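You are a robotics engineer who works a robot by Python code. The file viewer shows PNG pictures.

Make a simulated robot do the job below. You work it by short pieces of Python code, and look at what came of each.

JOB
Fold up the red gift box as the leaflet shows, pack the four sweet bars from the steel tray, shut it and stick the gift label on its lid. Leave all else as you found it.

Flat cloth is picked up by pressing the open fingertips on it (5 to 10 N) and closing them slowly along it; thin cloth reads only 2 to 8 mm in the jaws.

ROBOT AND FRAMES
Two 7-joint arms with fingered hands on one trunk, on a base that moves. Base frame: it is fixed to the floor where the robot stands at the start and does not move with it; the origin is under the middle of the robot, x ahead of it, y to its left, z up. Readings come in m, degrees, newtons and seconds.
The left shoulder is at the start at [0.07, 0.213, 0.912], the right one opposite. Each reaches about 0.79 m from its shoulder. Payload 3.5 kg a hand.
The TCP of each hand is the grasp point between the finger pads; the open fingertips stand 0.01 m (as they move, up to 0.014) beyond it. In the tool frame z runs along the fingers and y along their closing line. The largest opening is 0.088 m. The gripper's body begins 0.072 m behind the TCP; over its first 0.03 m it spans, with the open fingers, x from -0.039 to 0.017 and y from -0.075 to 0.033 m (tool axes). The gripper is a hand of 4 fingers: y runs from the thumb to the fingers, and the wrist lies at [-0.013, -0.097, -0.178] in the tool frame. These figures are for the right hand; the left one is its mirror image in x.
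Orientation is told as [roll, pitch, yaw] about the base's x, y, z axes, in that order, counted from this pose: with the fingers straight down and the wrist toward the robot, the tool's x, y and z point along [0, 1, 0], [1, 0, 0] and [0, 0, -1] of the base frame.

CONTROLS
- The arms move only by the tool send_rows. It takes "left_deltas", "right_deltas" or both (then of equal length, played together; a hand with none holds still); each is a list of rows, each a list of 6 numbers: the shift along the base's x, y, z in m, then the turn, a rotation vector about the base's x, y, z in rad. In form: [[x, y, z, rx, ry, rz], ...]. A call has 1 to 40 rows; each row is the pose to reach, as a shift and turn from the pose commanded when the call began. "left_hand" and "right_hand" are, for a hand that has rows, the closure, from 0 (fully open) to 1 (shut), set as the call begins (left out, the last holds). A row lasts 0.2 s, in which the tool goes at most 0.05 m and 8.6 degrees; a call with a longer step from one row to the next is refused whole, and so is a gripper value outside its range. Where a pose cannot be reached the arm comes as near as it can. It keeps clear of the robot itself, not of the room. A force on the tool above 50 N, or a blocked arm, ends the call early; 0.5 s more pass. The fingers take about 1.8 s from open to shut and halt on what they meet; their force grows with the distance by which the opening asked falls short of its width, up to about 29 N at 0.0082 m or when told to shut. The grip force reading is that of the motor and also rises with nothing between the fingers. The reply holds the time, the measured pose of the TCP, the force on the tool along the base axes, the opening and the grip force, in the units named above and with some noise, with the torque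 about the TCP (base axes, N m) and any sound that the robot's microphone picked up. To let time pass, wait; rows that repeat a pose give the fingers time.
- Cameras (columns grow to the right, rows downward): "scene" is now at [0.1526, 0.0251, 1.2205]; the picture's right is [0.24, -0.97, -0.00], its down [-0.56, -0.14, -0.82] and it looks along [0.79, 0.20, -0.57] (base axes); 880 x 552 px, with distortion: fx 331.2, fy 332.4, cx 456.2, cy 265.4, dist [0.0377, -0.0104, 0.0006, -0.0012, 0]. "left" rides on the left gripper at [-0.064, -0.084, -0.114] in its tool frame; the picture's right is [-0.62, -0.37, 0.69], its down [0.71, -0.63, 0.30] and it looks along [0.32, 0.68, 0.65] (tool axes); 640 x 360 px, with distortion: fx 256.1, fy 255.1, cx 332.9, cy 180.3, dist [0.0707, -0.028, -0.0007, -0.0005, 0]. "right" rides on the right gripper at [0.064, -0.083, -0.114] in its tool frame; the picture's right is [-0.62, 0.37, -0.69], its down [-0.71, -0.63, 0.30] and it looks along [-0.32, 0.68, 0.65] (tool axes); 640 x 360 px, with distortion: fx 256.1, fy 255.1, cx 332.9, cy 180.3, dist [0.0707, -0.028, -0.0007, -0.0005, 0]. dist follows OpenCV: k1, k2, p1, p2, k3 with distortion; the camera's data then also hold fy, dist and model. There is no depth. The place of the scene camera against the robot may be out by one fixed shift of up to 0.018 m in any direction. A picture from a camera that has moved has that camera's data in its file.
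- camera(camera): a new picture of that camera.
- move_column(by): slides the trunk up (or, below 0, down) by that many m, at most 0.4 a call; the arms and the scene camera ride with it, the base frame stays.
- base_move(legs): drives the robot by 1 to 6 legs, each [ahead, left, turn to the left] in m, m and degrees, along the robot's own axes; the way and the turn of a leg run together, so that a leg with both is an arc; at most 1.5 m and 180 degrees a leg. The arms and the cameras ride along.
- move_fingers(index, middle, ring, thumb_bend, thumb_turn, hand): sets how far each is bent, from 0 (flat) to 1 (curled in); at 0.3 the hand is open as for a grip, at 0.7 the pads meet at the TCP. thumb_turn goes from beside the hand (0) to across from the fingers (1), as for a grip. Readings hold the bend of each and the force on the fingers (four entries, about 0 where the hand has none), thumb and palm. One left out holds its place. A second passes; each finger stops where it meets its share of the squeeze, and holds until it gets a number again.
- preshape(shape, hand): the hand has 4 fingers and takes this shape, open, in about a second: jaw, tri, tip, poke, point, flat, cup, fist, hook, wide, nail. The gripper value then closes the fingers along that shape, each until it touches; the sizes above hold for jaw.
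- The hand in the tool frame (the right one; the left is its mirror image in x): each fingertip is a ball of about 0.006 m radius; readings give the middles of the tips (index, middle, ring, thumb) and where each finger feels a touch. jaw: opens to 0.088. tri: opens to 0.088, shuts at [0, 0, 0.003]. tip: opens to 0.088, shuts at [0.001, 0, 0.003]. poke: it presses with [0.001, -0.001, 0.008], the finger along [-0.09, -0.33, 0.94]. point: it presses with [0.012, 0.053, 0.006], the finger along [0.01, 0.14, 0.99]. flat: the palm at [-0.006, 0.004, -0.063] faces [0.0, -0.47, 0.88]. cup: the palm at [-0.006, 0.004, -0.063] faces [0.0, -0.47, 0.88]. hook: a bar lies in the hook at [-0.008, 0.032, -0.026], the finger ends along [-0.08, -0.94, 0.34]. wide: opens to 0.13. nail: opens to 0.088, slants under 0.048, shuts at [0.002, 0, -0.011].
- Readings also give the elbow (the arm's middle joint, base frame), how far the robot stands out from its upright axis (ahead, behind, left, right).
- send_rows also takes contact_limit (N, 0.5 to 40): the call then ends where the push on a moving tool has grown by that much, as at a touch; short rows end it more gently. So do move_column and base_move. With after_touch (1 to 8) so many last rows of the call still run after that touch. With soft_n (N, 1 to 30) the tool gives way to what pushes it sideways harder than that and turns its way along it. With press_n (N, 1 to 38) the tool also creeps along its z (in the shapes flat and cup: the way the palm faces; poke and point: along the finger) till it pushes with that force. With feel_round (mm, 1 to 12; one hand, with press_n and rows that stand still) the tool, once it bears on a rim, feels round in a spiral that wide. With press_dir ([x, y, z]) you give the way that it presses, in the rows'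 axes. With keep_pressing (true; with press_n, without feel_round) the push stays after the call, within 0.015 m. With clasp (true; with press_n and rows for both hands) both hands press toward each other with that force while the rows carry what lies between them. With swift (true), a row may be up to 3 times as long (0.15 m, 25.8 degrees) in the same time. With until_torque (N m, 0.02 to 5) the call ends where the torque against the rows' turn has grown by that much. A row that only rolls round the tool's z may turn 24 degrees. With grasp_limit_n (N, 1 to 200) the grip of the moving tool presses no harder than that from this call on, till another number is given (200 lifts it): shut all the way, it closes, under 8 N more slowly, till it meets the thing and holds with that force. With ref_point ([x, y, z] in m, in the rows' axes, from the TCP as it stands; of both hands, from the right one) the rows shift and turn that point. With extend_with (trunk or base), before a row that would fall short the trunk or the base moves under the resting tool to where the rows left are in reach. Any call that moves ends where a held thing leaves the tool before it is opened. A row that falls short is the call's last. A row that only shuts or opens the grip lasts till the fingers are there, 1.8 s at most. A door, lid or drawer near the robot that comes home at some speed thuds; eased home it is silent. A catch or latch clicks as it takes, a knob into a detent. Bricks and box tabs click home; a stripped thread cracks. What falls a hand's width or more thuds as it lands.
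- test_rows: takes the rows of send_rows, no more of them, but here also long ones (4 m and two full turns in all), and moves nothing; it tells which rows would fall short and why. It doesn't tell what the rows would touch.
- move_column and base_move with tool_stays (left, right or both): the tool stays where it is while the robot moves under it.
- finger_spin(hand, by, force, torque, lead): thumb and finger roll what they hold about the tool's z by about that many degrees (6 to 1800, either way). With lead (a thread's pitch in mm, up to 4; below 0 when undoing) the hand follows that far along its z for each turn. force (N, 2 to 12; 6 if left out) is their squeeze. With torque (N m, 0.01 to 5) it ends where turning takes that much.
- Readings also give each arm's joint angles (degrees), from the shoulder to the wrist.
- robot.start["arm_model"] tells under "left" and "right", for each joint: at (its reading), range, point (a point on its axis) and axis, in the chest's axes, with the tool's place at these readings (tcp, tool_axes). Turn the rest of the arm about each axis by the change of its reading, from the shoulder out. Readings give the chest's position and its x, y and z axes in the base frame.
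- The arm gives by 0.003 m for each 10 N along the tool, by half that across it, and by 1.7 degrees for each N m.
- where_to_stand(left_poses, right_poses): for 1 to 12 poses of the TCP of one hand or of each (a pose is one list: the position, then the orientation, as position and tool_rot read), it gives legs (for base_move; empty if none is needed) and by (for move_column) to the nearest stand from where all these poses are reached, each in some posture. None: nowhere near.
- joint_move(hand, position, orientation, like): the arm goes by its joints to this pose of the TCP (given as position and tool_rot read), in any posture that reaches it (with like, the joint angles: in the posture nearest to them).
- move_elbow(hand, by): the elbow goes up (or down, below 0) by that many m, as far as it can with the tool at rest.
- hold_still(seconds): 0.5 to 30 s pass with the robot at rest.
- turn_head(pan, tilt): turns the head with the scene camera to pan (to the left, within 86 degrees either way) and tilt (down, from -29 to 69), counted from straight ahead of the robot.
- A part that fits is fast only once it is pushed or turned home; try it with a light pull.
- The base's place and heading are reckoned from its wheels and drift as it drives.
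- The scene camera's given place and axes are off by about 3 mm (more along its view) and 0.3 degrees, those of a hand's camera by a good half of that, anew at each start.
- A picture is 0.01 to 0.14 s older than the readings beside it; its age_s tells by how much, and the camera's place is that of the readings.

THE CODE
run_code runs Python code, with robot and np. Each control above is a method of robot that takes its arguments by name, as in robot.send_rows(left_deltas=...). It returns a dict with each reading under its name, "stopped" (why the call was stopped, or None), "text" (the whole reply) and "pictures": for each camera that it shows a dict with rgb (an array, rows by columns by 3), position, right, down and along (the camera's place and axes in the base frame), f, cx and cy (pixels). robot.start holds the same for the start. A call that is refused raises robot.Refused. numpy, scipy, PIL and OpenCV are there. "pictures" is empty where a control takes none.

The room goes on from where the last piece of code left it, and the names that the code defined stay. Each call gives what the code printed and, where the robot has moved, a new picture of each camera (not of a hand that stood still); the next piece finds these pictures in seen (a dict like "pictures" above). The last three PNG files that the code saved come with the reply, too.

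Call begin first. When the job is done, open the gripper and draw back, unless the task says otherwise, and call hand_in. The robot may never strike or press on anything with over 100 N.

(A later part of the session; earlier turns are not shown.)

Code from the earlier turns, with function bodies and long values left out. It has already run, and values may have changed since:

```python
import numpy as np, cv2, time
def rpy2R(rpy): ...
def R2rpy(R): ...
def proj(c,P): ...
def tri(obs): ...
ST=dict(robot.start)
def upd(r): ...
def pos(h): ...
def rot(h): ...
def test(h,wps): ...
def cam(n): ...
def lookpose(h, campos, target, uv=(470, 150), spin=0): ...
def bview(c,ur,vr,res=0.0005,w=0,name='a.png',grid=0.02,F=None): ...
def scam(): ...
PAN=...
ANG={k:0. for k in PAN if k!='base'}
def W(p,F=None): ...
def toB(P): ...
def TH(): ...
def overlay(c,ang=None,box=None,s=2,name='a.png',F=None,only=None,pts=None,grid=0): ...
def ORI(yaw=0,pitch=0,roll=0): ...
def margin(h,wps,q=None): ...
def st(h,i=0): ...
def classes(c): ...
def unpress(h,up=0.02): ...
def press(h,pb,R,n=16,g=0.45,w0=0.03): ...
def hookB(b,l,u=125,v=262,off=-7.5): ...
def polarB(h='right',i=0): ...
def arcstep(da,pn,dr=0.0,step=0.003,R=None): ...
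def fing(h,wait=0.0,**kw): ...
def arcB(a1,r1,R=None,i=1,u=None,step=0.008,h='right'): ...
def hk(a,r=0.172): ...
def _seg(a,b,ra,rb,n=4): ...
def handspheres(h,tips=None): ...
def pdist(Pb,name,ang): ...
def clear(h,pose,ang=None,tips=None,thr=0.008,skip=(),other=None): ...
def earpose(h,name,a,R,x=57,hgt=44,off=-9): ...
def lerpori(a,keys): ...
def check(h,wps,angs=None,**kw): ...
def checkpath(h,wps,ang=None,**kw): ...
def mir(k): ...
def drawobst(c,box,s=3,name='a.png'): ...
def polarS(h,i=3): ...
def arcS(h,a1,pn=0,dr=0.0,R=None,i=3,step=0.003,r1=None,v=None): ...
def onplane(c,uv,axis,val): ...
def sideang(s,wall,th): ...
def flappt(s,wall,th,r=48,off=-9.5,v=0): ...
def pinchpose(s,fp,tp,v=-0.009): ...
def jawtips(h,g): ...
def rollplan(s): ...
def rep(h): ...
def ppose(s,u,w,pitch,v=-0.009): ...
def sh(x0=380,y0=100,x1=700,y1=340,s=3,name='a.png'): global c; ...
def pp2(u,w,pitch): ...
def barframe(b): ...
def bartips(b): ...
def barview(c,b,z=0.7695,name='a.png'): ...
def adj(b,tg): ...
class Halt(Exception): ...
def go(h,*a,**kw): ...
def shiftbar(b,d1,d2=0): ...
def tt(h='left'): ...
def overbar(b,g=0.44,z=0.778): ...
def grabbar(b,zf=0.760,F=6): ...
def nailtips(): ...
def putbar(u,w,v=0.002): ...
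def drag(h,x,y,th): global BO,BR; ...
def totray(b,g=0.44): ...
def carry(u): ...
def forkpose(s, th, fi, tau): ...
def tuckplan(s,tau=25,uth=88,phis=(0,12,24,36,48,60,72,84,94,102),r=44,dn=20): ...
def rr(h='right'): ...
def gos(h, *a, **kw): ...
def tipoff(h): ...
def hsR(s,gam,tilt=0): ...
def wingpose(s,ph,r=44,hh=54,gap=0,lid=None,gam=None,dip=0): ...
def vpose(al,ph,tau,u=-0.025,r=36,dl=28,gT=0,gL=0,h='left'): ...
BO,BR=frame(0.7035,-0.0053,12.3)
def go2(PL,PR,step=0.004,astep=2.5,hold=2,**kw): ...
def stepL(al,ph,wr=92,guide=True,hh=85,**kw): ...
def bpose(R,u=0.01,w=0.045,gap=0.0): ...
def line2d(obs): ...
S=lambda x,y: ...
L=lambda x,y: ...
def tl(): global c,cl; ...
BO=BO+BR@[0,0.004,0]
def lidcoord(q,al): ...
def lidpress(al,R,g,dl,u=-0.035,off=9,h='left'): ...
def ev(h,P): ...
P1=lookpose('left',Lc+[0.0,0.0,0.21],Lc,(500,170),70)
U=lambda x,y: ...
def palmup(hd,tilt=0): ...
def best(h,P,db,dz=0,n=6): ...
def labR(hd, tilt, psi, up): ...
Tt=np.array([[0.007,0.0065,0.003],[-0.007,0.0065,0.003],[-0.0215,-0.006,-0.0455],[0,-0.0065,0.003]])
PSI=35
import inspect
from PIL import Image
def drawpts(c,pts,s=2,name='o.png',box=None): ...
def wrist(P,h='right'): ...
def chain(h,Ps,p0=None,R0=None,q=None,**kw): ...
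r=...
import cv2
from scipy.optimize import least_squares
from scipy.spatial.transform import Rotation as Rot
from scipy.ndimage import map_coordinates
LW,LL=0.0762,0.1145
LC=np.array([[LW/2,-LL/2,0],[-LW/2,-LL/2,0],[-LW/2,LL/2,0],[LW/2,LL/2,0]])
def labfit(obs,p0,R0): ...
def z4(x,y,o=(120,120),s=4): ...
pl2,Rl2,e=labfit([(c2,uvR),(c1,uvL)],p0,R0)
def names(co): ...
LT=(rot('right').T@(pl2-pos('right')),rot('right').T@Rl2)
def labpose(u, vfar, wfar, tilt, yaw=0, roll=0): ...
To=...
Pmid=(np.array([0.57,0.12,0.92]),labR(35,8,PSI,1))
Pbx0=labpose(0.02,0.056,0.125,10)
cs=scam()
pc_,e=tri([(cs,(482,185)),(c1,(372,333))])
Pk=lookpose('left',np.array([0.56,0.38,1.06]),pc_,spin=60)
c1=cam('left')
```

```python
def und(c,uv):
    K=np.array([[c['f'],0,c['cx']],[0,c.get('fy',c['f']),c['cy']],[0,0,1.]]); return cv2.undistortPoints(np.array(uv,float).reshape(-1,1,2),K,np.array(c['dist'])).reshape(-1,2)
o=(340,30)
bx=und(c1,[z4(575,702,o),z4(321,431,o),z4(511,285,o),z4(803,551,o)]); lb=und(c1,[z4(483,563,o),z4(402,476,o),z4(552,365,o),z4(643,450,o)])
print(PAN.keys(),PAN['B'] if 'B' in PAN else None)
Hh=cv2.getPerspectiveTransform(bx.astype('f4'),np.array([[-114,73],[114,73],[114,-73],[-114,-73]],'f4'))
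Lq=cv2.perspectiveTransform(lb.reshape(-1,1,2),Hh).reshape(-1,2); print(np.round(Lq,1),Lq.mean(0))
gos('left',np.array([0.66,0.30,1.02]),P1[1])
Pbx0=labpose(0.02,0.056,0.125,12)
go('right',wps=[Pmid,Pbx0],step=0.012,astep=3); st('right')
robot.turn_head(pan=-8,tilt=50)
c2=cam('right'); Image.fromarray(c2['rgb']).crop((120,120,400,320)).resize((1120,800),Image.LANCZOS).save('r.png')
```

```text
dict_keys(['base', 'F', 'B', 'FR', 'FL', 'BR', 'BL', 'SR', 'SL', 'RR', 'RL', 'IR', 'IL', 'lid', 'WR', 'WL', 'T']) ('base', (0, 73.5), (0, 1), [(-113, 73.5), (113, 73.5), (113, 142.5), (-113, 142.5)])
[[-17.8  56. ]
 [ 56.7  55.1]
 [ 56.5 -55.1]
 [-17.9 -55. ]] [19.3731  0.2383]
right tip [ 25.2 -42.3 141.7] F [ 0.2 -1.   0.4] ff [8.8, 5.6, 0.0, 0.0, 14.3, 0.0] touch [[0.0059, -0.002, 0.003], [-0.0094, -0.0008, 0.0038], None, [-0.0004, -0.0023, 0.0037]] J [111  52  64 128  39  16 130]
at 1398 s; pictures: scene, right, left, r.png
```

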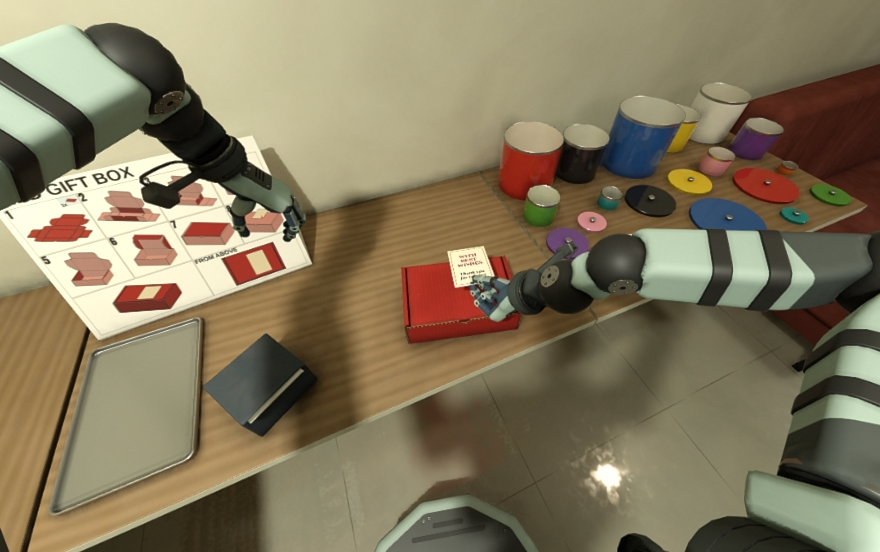

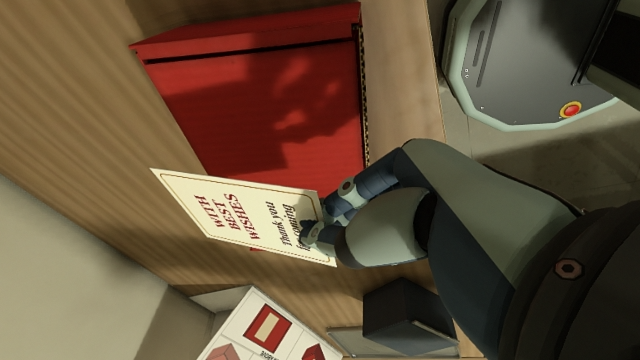

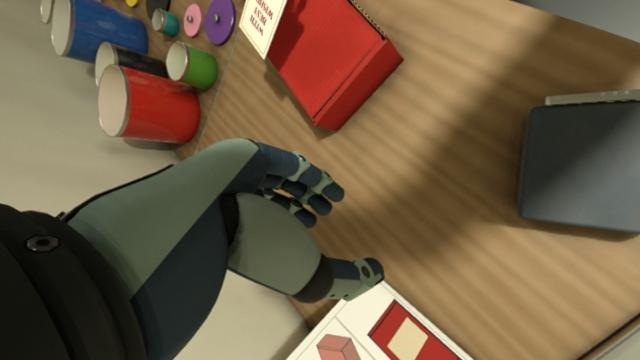

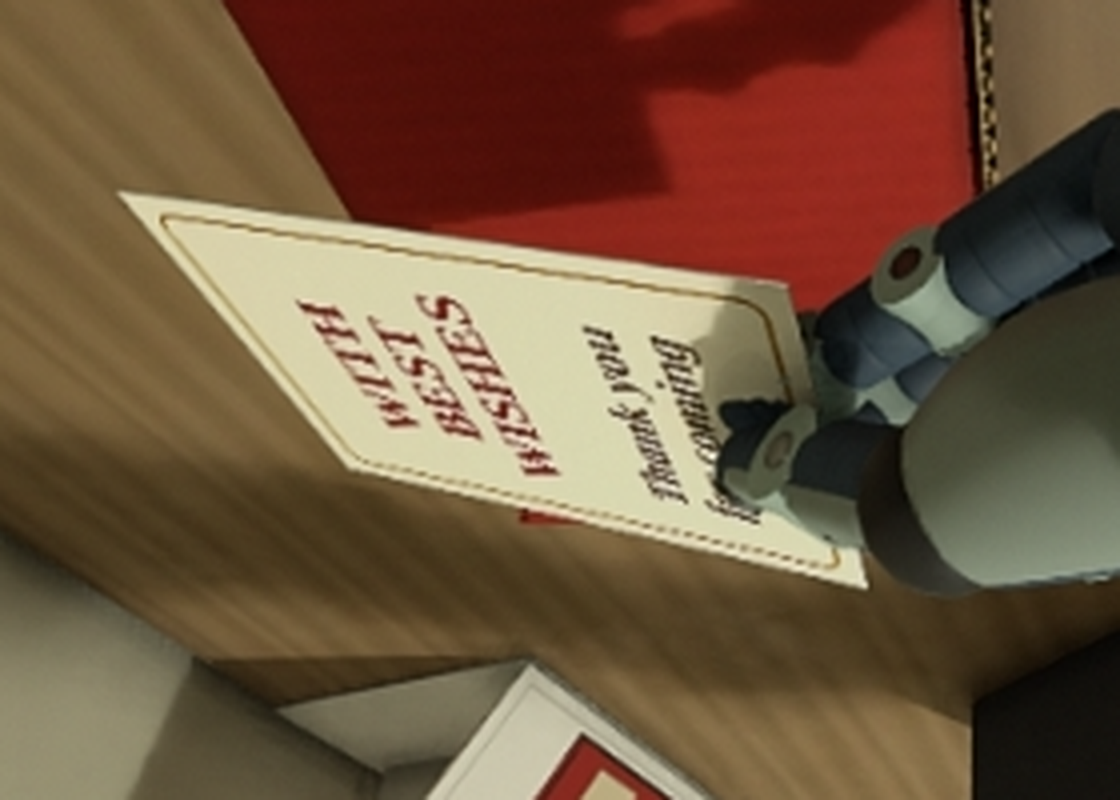

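```python
upd(robot.preshape(shape='tip',hand='left'))
Ph=(W([-0.02,0.06,0.20]),ORI(-90,0)); print(margin('left',[Ph]))
gos('left',*Ph,left_hand=0.55); st('left'); print(ST['left_fingertips']); st('right')
c1=cam('left'); c2=cam('right'); cs=scam()
overlay(c1,ANG,(240,0,640,360),3,'l.png'); overlay(c2,ANG,(100,0,420,300),3,'r.png')
```

```text
([23, 25, 27, 30, 30, 26, 20, 12], array([ 106.,  -11.,   54.,   25.,   37.,  -66., -105.]))
left tip [  5.4  58.8 198.3] F [0.6 0.9 0.7] ff [0.0, 0.0, 0.1, 0.1, 0.0, 0.0] touch None J [ 107   -9   56   28   40  -64 -107]
[[0.0, 0.0263, 0.0029], [0.0064, -0.0028, -0.0393], [0.0205, -0.0059, -0.047], [-0.0004, -0.0259, 0.003]]
right tip [ 28.1 -41.3 142.1] F [-0.5  0.3  0.5] ff [6.6, 6.2, 0.0, 0.1, 12.9, 0.1] touch [[0.0075, -0.0035, 0.0031], [-0.0058, 0.0014, 0.0038], None, [0.0013, -0.0021, 0.0034]] J [111  52  64 128  39  16 130]
at 1403 s; pictures: scene, left, l.png, r.png
```

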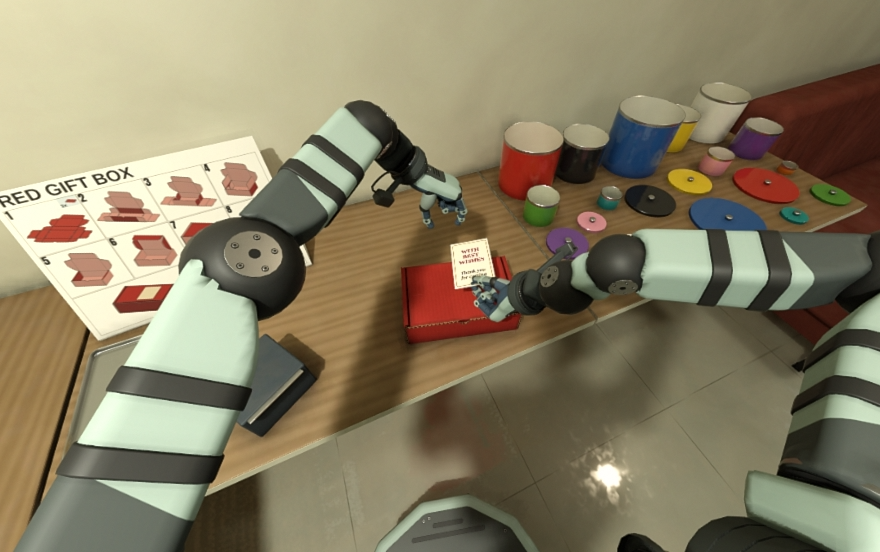

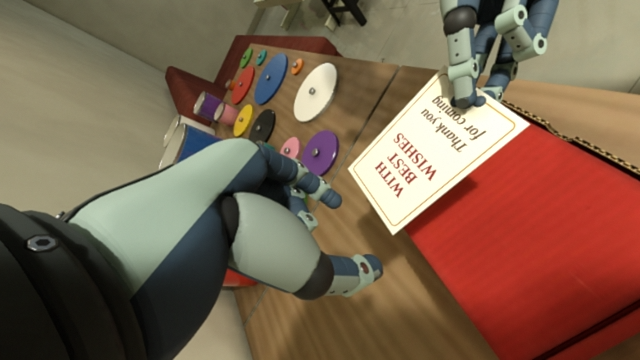

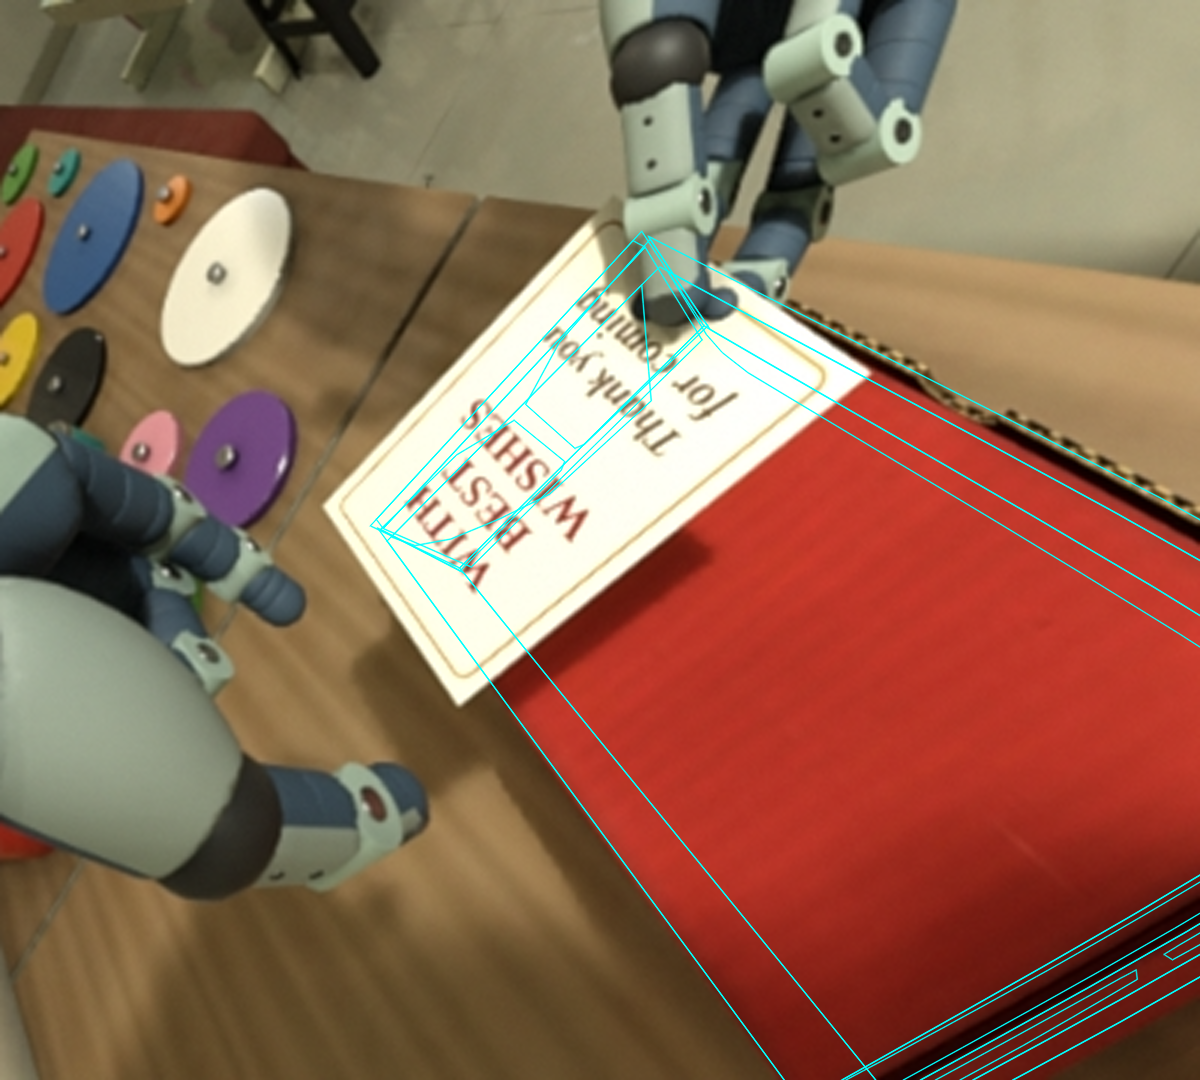

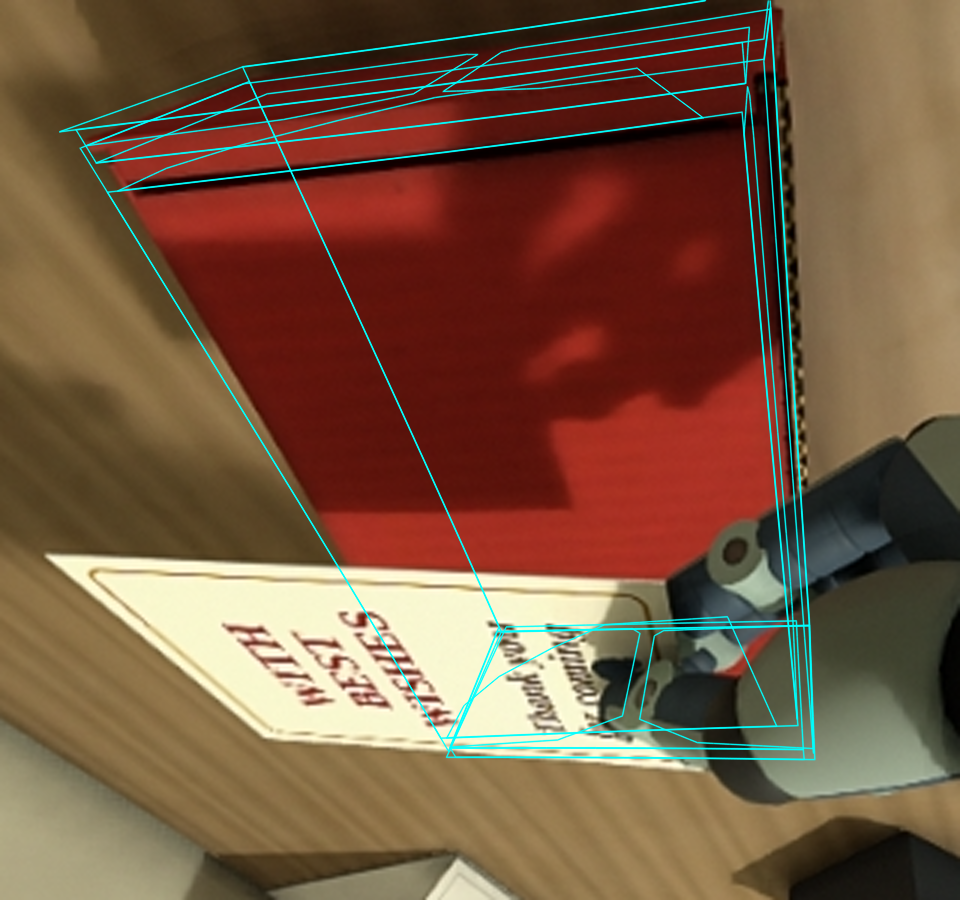

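```python
def z3(x,y,o): return z4(x,y,o,3)
uvL=[z3(612,197,(240,0)),z3(871,373,(240,0)),z3(459,708,(240,0)),z3(323,506,(240,0))]
uvR=[z3(667,581,(100,0)),z3(703,771,(100,0)),z3(265,737,(100,0)),z3(45,554,(100,0))]
def showlab(p,R):
    print('centre',np.round(toB(p)*1000,1),'zxy',np.round(Rot.from_matrix(BR.T@R).as_euler('ZXY',degrees=True),1),'corners',[list(np.round(toB(p+R@k)*1000).astype(int)) for k in LC])
pg,Rg_=pos('right')+rot('right')@LT[0],rot('right')@LT[1]; showlab(pg,Rg_)
for ob in ([(c1,uvL)],[(c2,uvR)],[(c1,uvL),(c2,uvR)]):
    p_,R_,e=labfit(ob,pg,Rg_); showlab(p_,R_); print(e)
bview(c1,(-0.13,0.13),(-0.09,0.09),0.00025,0.069,'l.png'); bview(c2,(-0.13,0.13),(-0.09,0.09),0.00025,0.069,'r.png')
```

```text
centre [ 20.9  -1.  136. ] zxy [  0.  -12.2   0.3] corners [[np.int64(59), np.int64(-57), np.int64(148)], [np.int64(-17), np.int64(-57), np.int64(148)], [np.int64(-17), np.int64(55), np.int64(124)], [np.int64(59), np.int64(55), np.int64(124)]]
centre [ 24.4   3.1 143.3] zxy [ -3.6  -1.2 -10. ] corners [[np.int64(58), np.int64(-56), np.int64(151)], [np.int64(-17), np.int64(-52), np.int64(138)], [np.int64(-10), np.int64(62), np.int64(136)], [np.int64(65), np.int64(58), np.int64(149)]]
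[ 0.4 -0.2 -0.2  0.   0.  -0.3 -0.2  0.7]
centre [ 21.2   2.6 141.1] zxy [-4.2 -1.8 -9.5] corners [[np.int64(54), np.int64(-57), np.int64(149)], [np.int64(-21), np.int64(-52), np.int64(137)], [np.int64(-12), np.int64(62), np.int64(133)], [np.int64(63), np.int64(57), np.int64(146)]]
[-0.1  0.2  0.2 -0.3 -0.1  0.3  0.1 -0.2]
centre [ 23.4   2.3 142.7] zxy [-3.8 -2.5 -9.4] corners [[np.int64(57), np.int64(-57), np.int64(151)], [np.int64(-18), np.int64(-52), np.int64(139)], [np.int64(-10), np.int64(62), np.int64(134)], [np.int64(65), np.int64(57), np.int64(146)]]
[ 2.  -0.8  2.5 -0.5  2.3  0.2  2.2  1.2 -1.7 -0.5  0.3  0.6 -1.2  0.1 -3.5 -1.6]
at 1403 s; pictures: l.png, r.png
```

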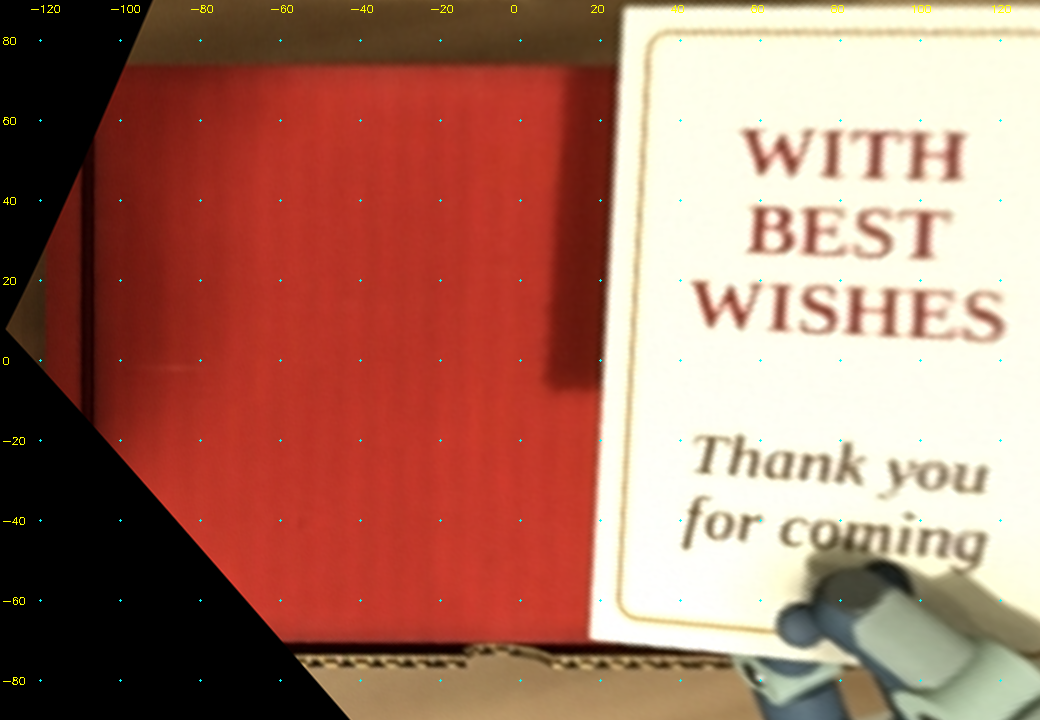

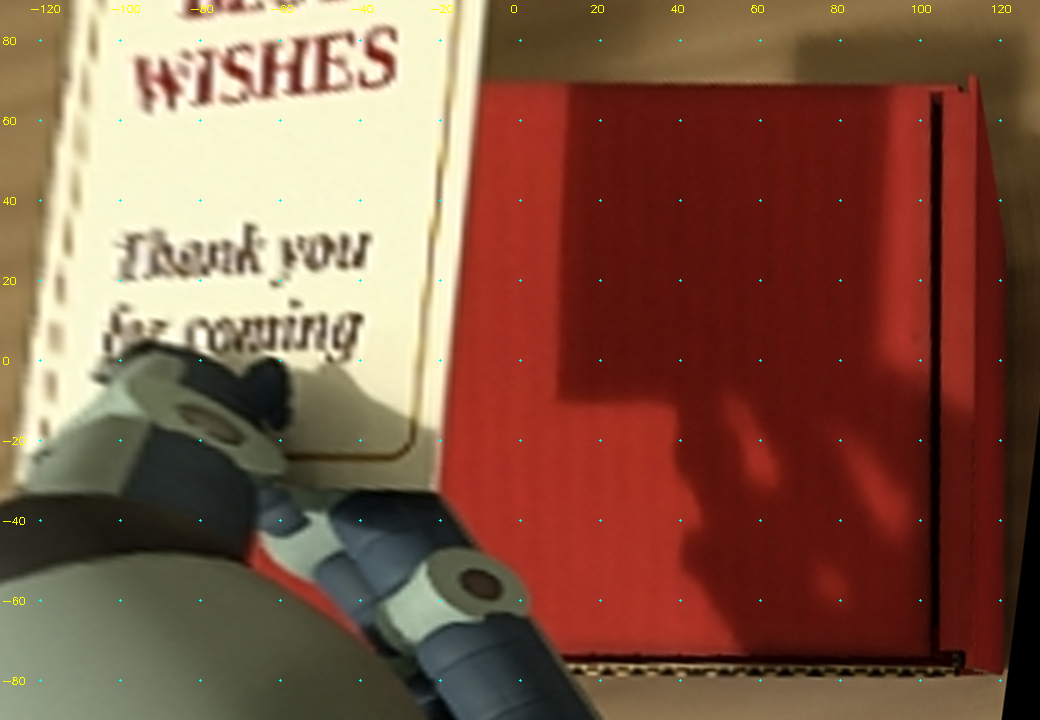

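```python
BO=BO+BR@np.array([-0.0025,-0.0015,0])
p_,R_,e=labfit([(c1,uvL)],pg,Rg_)
p_=p_+np.array([0,0,0.001])
LTa=(rot('right').T@(p_-pos('right')),rot('right').T@R_); print(np.round(LTa[0]*1000,1),np.round(LTa[1][:,2],3))
n_=LTa[1][:,2]; see=np.degrees(np.arctan2(n_[0],-n_[1])); print('seesaw',see)
Rz_=Rot.from_euler('z',-see,degrees=True).as_matrix(); c0=np.array([0,-0.002,0.003])
LTf=(c0+Rz_@(LTa[0]-c0),Rz_@LTa[1]); print(np.round(LTf[0]*1000,1)); print(np.round(LTf[1],3))
print('thumb in label frame',np.round(LTa[1].T@(np.array(ST['right_touch'][3])-LTa[0])*1000,1))
for nm,L_ in (('flat',LTf),('as is',LTa)):
    LT=L_
    for tl_ in (13,15,17):
        P_=labpose(0.0197,0.0565,0.0725,tl_); cl_=clear('right',P_,tips=To,thr=0.008)
        print(nm,tl_,np.round(toB(P_[0])*1000,1),np.round(Rot.from_matrix(P_[1]@rot('right').T).as_rotvec(degrees=True)@BR,1),cl_,min(margin('right',[P_])[0]))
print(ST['right_fingertips'],ST['right_bend'])
```

```text
[ 28.9 -14.   39.9] [-0.284 -0.954 -0.096]
seesaw -16.604603366831896
[31.2 -5.2 39.9]
[[ 0.774  0.633  0.   ]
 [ 0.061 -0.075 -0.995]
 [-0.63   0.77  -0.096]]
thumb in label frame [  0.1 -47.3   0. ]
flat 13 [ 21.1 -49.2  95.5] [-1.6 -2.5  6.4] {'index-F': -2.6, 'middle-F': -4.4, 'index-lid': 2.1, 'middletip-lid': 5.6, 'middle-lid': 1.3, 'indextip-lid': 4.6, 'index-T': 3.7, 'middle-T': 2.5} 20
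flat 15 [ 21.1 -48.3  99.2] [-3.6 -2.4  6.4] {'index-F': 2.0, 'middle-F': 0.1, 'index-lid': 6.4, 'middle-lid': 5.6, 'middle-T': 6.9} 20
flat 17 [ 21.1 -47.3 102.8] [-5.6 -2.3  6.5] {'index-F': 6.6, 'middle-F': 4.7} 21
as is 13 [ 20.6 -49.5  95.7] [-11.5  10.3   2.3] {'index-F': -2.1, 'middle-F': 0.7, 'index-lid': 2.5, 'middle-lid': 6.1, 'indextip-lid': 4.5, 'index-T': 4.2, 'middle-T': 7.6} 21
as is 15 [ 20.6 -48.6  99.4] [-13.5  10.3   2.1] {'index-F': 2.5, 'middle-F': 5.3, 'index-lid': 6.7} 22
as is 17 [ 20.6 -47.6 103. ] [-15.5  10.4   2. ] {'index-F': 7.1} 22
[[0.0088, 0.0002, 0.0027], [-0.0048, 0.0043, 0.0043], [-0.0209, -0.0034, -0.0554], [0.0001, -0.005, 0.0023]] [0.7, 0.7, 1.0, 0.7, 1.0]
at 1403 s; pictures: none, as the robot has not moved
```

```python
def labauto(c,p,R,rng=(14,5,2.5)):
    g=c['rgb'][:,:,1].astype(float)
    for sr in rng:
        E=[]
        for k in range(4):
            A_,B_=LC[k],LC[(k+1)%4]
            for t in np.linspace(0.06,0.94,24):
                X=A_+(B_-A_)*t; uv=np.array(proj(c,p+R@X)).ravel(); d=np.array(proj(c,p+R@(X+(B_-A_)*0.01))).ravel()-uv; d/=np.linalg.norm(d); n=np.array([d[1],-d[0]])
                if (np.array(proj(c,p+R@(X*1.05))).ravel()-uv)@n<0: n=-n
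                if not(3<uv[0]<g.shape[1]-4 and 3<uv[1]<g.shape[0]-4): continue
                s=np.arange(-sr,sr+.01,.25); pr=np.mean([map_coordinates(g,[uv[1]+s*n[1]+j*d[1],uv[0]+s*n[0]+j*d[0]],order=1,mode='nearest') for j in (-1,0,1)],0)
                gr=pr[:-6]-pr[6:]; i=np.argmax(gr)
                if gr[i]>25 and 0<i<len(gr)-1:
                    lo,hi=max(i-3,0),min(i+4,len(gr)); w=np.clip(gr[lo:hi]-0.6*gr[i],0,None); E.append((X,uv+n*(w@s[3:-3][lo:hi]/w.sum()),n))
        def res(x):
            R2=R@Rot.from_rotvec(x[3:]).as_matrix(); return [ (np.array(proj(c,p+x[:3]+R2@X)).ravel()-w)@n for X,w,n in E]
        s_=least_squares(res,np.zeros(6),x_scale=[.001]*3+[.01]*3,loss='cauchy',f_scale=max(sr/8,0.3)); p=p+s_.x[:3]; R=R@Rot.from_rotvec(s_.x[3:]).as_matrix()
    print('edges',len(E),'inl',int((abs(s_.fun)<0.6).sum())); return p,R
def showlab(p,R):
    print('centre',np.round(toB(p)*1000,1),'zxy',np.round(Rot.from_matrix(BR.T@R).as_euler('ZXY',degrees=True),1),'corners',np.round([toB(p+R@k)*1000 for k in LC],1).tolist())
showlab(*labauto(c1,p_,R_))
LT=LTa
Pa=labpose(0.0197,0.0565,0.081,15)
Ph=(W([0.02,0.048,0.135]),ORI(-90,0)); print(margin('left',[Ph]))
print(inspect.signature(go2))
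go('right',*Pa,step=0.012,astep=4,hold=1); st('right')
go('left',*Ph,step=0.02,hold=2); st('left')
c1=cam('left'); c2=cam('right')
pg,Rg_=pos('right')+rot('right')@LT[0],rot('right')@LT[1]; showlab(pg,Rg_)
p_,R_=labauto(c1,pg,Rg_); showlab(p_,R_)
drawpts(c1,{str(k):p_+R_@LC[k] for k in range(4)},3,'l.png',(240,0,640,360))
```

```text
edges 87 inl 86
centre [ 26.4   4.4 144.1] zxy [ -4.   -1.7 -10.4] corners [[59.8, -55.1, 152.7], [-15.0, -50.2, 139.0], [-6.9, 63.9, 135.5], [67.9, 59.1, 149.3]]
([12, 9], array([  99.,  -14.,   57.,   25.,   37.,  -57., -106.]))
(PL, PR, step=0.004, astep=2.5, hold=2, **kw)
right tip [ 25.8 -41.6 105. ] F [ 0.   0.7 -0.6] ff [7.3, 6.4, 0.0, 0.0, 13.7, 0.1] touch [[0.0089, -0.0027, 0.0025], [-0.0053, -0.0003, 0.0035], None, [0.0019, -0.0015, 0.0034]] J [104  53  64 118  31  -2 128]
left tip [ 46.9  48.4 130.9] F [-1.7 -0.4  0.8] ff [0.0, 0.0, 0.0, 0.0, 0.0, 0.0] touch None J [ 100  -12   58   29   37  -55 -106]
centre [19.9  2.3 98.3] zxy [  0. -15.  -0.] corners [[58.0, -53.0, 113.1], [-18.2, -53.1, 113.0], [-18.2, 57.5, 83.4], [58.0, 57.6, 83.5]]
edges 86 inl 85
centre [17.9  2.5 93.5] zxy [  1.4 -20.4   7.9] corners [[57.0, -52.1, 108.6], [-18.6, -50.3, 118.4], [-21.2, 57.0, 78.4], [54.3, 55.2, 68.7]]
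at 1406 s; pictures: scene, right, left, l.png
```

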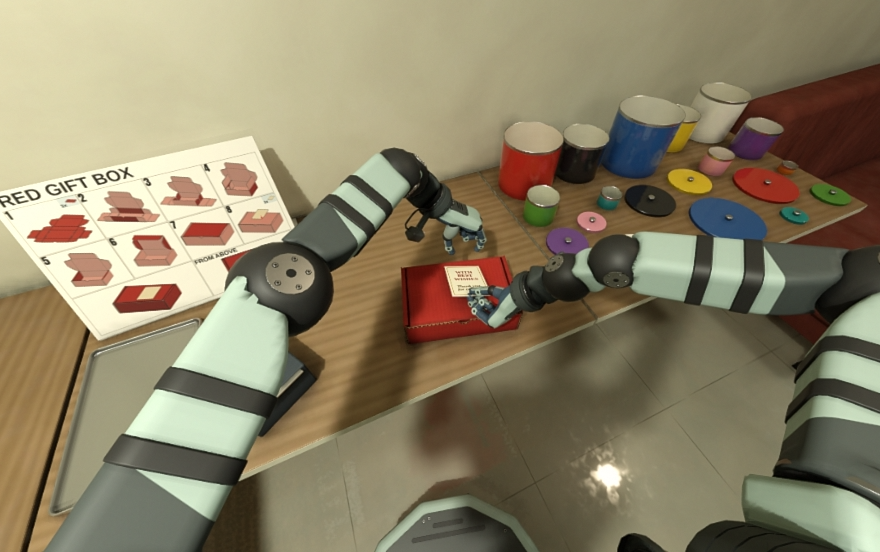

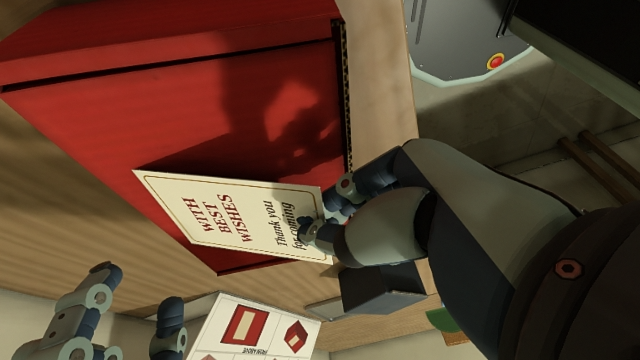

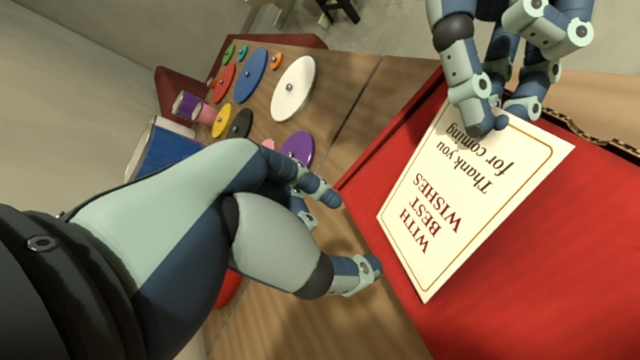

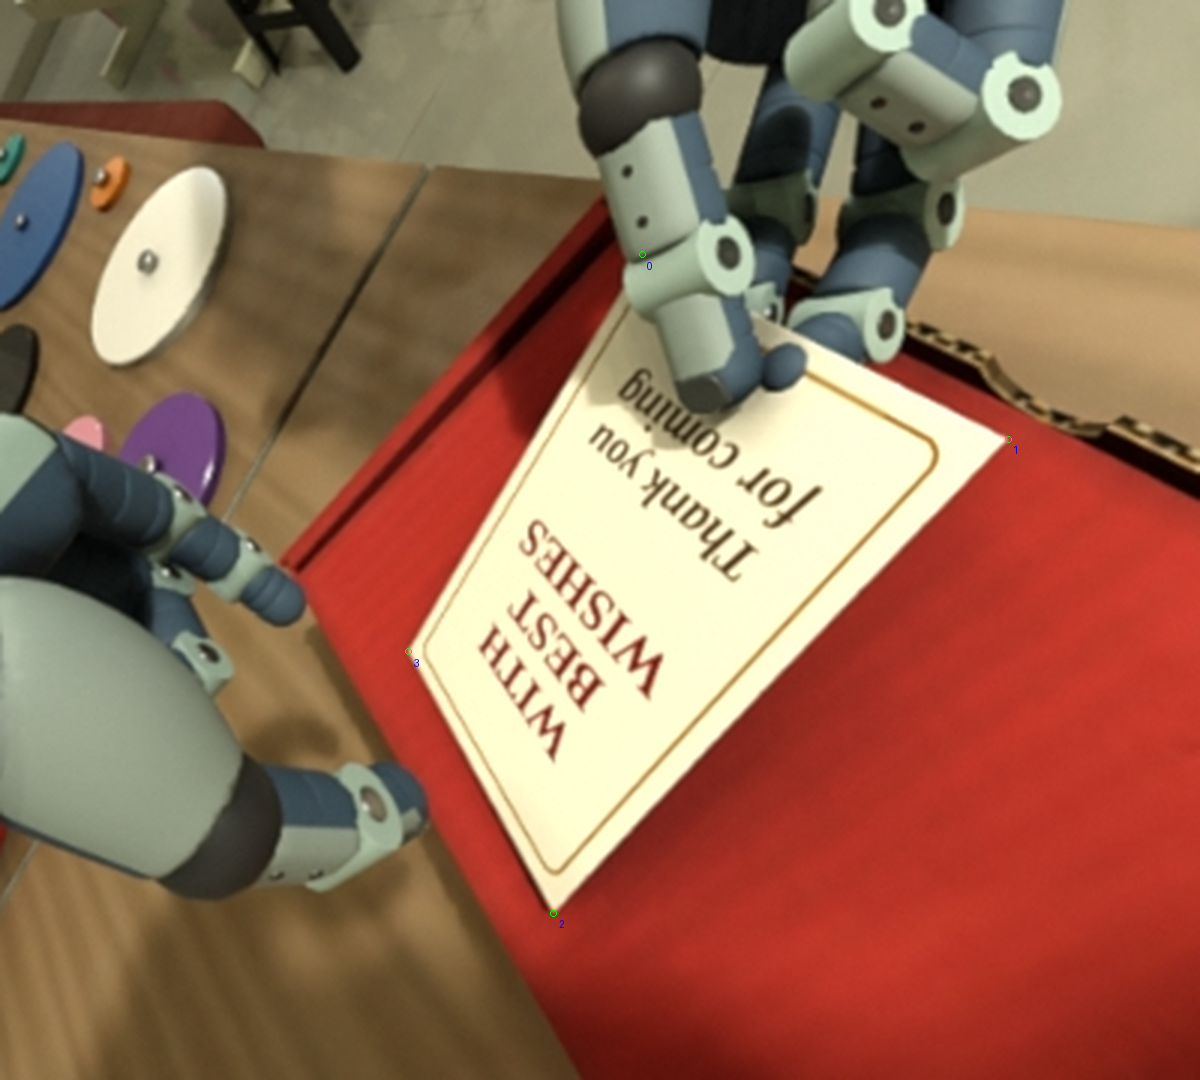

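```python
bview(c1,(-0.13,0.13),(-0.09,0.09),0.00025,0.069,'l.png')
LT=(rot('right').T@(p_-pos('right')),rot('right').T@R_); n_=LT[1][:,2]; print('seesaw',np.degrees(np.arctan2(n_[0],-n_[1])))
print('thumb in label frame',np.round(LT[1].T@(np.array(ST['right_touch'][3])-LT[0])*1000,1))
Pb=labpose(0.02,0.057,0.070,15); print(np.round(toB(Pb[0])*1000,1),np.round(Rot.from_matrix(Pb[1]@rot('right').T).as_rotvec(degrees=True)@BR,1),clear('right',Pb,tips=To,thr=0.01))
def Ru(a): return Rot.from_rotvec(BR[:,0]*np.radians(a)).as_matrix()
for a in (0,10,20):
    Pp=(W([0.02,0.047,0.080]),Ru(a)@ORI(-90,0)); print(a,margin('left',[Pp]),np.round(toB(Pp[0]+Pp[1]@np.array([-0.064,-0.084,-0.114]))*1000))
    test('left',[Pp])
```

```text
seesaw -7.277179796529661
thumb in label frame [  2.  -48.7  -0.3]
[ 21.9 -49.7  97. ] [ 5.5 -7.4  1. ] {'index-F': 0.4, 'middle-F': 0.6, 'index-lid': 4.3, 'middletip-lid': 9.0, 'middle-lid': 5.8, 'indextip-lid': 6.2, 'index-T': 6.4, 'middle-T': 7.2}
0 ([9, 9], array([  92.,  -14.,   54.,   24.,   32.,  -54., -105.])) [-64. -17. 194.]
every row is in reach
left fingertips at the last pose, as now bent (base frame): [[0.762, -0.037, 0.84], [0.763, -0.007, 0.882], [0.776, -0.002, 0.89], [0.752, 0.014, 0.84]]
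10 ([15, 20], array([  95.,   -3.,   68.,   48.,   37.,  -29., -114.])) [-64. -36. 181.]
every row is in reach
left fingertips at the last pose, as now bent (base frame): [[0.762, -0.037, 0.84], [0.756, -0.009, 0.883], [0.768, -0.003, 0.893], [0.752, 0.014, 0.84]]
20 ([17, 23, 27], array([  95.,    4.,   72.,   63.,   33.,  -12., -117.])) [-64. -52. 165.]
every row is in reach
left fingertips at the last pose, as now bent (base frame): [[0.763, -0.037, 0.84], [0.749, -0.01, 0.882], [0.759, -0.005, 0.895], [0.753, 0.014, 0.84]]
at 1406 s; pictures: scene, l.png
```

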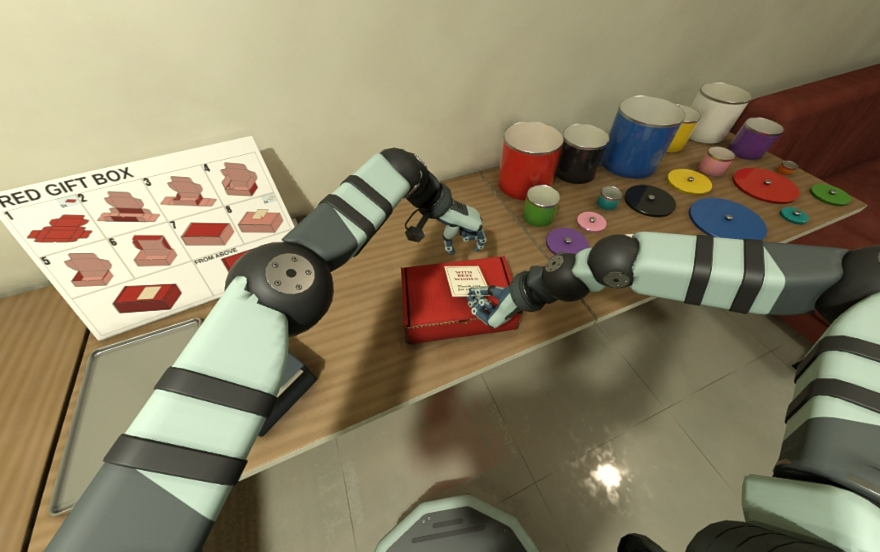

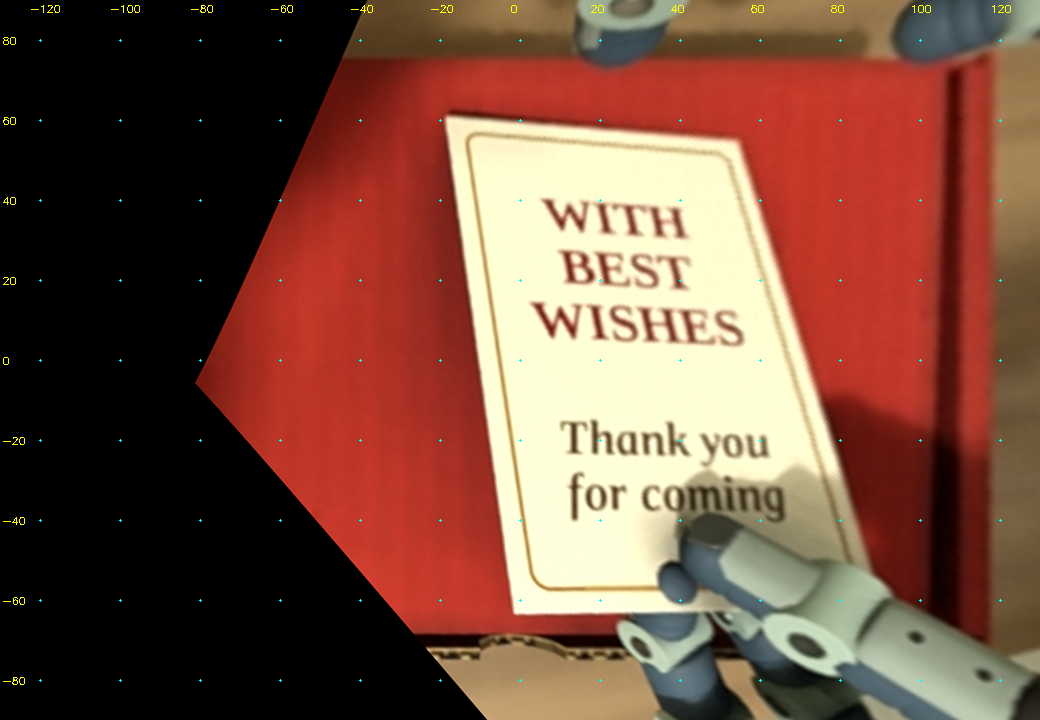

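```python
Pb=labpose(0.0205,0.058,0.0705,16)
Rp=Ru(10)@ORI(-90,0); Ph=(W([0.0205,0.047,0.100]),Rp)
r=go2(Ph,Pb,step=0.008,astep=3,hold=2); print(r['stopped'] if r else None); st('right'); st('left')
c1=cam('left'); c2=cam('right')
pg,Rg_=pos('right')+rot('right')@LT[0],rot('right')@LT[1]; showlab(pg,Rg_)
p_,R_=labauto(c1,pg,Rg_); showlab(p_,R_)
p2_,R2_=labauto(c2,pg,Rg_); showlab(p2_,R2_)
drawpts(c1,{str(k):p_+R_@LC[k] for k in range(4)},3,'l.png',(240,0,640,360))
bview(c1,(-0.13,0.13),(-0.09,0.09),0.00025,0.069,'r.png')
```

```text
Traceback (most recent call last):
  File "code214", line 3, in <module>
    r=go2(Ph,Pb,step=0.008,astep=3,hold=2); print(r['stopped'] if r else None); st('right'); st('left')
  File "code165", line 3, in go2
    a=interp(pos('left'),rot('left'),PL,step,astep); b=interp(pos('right'),rot('right'),PR,step,astep)
ValueError: too many values to unpack (expected 2)
at 1406 s; pictures: none, as the robot has not moved
```

```python
r=go2([Ph],[Pb],step=0.008,astep=3,hold=2); print(r['stopped'] if r else None); st('right'); st('left')
c1=cam('left'); c2=cam('right')
pg,Rg_=pos('right')+rot('right')@LT[0],rot('right')@LT[1]; showlab(pg,Rg_)
p_,R_=labauto(c1,pg,Rg_); showlab(p_,R_)
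p2_,R2_=labauto(c2,pg,Rg_); showlab(p2_,R2_)
drawpts(c1,{str(k):p_+R_@LC[k] for k in range(4)},3,'l.png',(240,0,640,360))
bview(c1,(-0.13,0.13),(-0.09,0.09),0.00025,0.069,'r.png')
```

```text
None
right tip [ 26.8 -41.7  94. ] F [-0.2 -0.1  0.1] ff [7.5, 6.7, 0.0, 0.0, 14.3, 0.0] touch [[0.0083, -0.0019, 0.0026], [-0.0061, -0.0007, 0.0034], None, [0.0025, -0.0019, 0.0031]] J [106  50  62 120  34   6 127]
left tip [46.  46.5 97.8] F [-0.2 -0.1 -0.8] ff [0.0, 0.0, 0.1, 0.0, 0.1, 0.1] touch None J [  98   -2   67   51   36  -30 -111]
centre [20.7  3.2 85.1] zxy [ -0.2 -16.1  -0. ] corners [[58.6, -52.0, 101.0], [-17.6, -51.7, 101.0], [-17.2, 58.3, 69.3], [59.0, 58.0, 69.3]]
edges 85 inl 84
centre [19.5  1.5 84.6] zxy [  0.6 -16.4   1.4] corners [[58.2, -53.3, 99.9], [-18.0, -53.5, 101.7], [-19.1, 56.4, 69.4], [57.1, 56.6, 67.6]]
edges 81 inl 79
centre [15.4  2.2 84.2] zxy [  0.8 -16.5   2.2] corners [[54.3, -52.6, 99.1], [-21.9, -52.8, 101.9], [-23.4, 57.0, 69.3], [52.8, 57.2, 66.5]]
at 1409 s; pictures: scene, right, left, l.png, r.png
```

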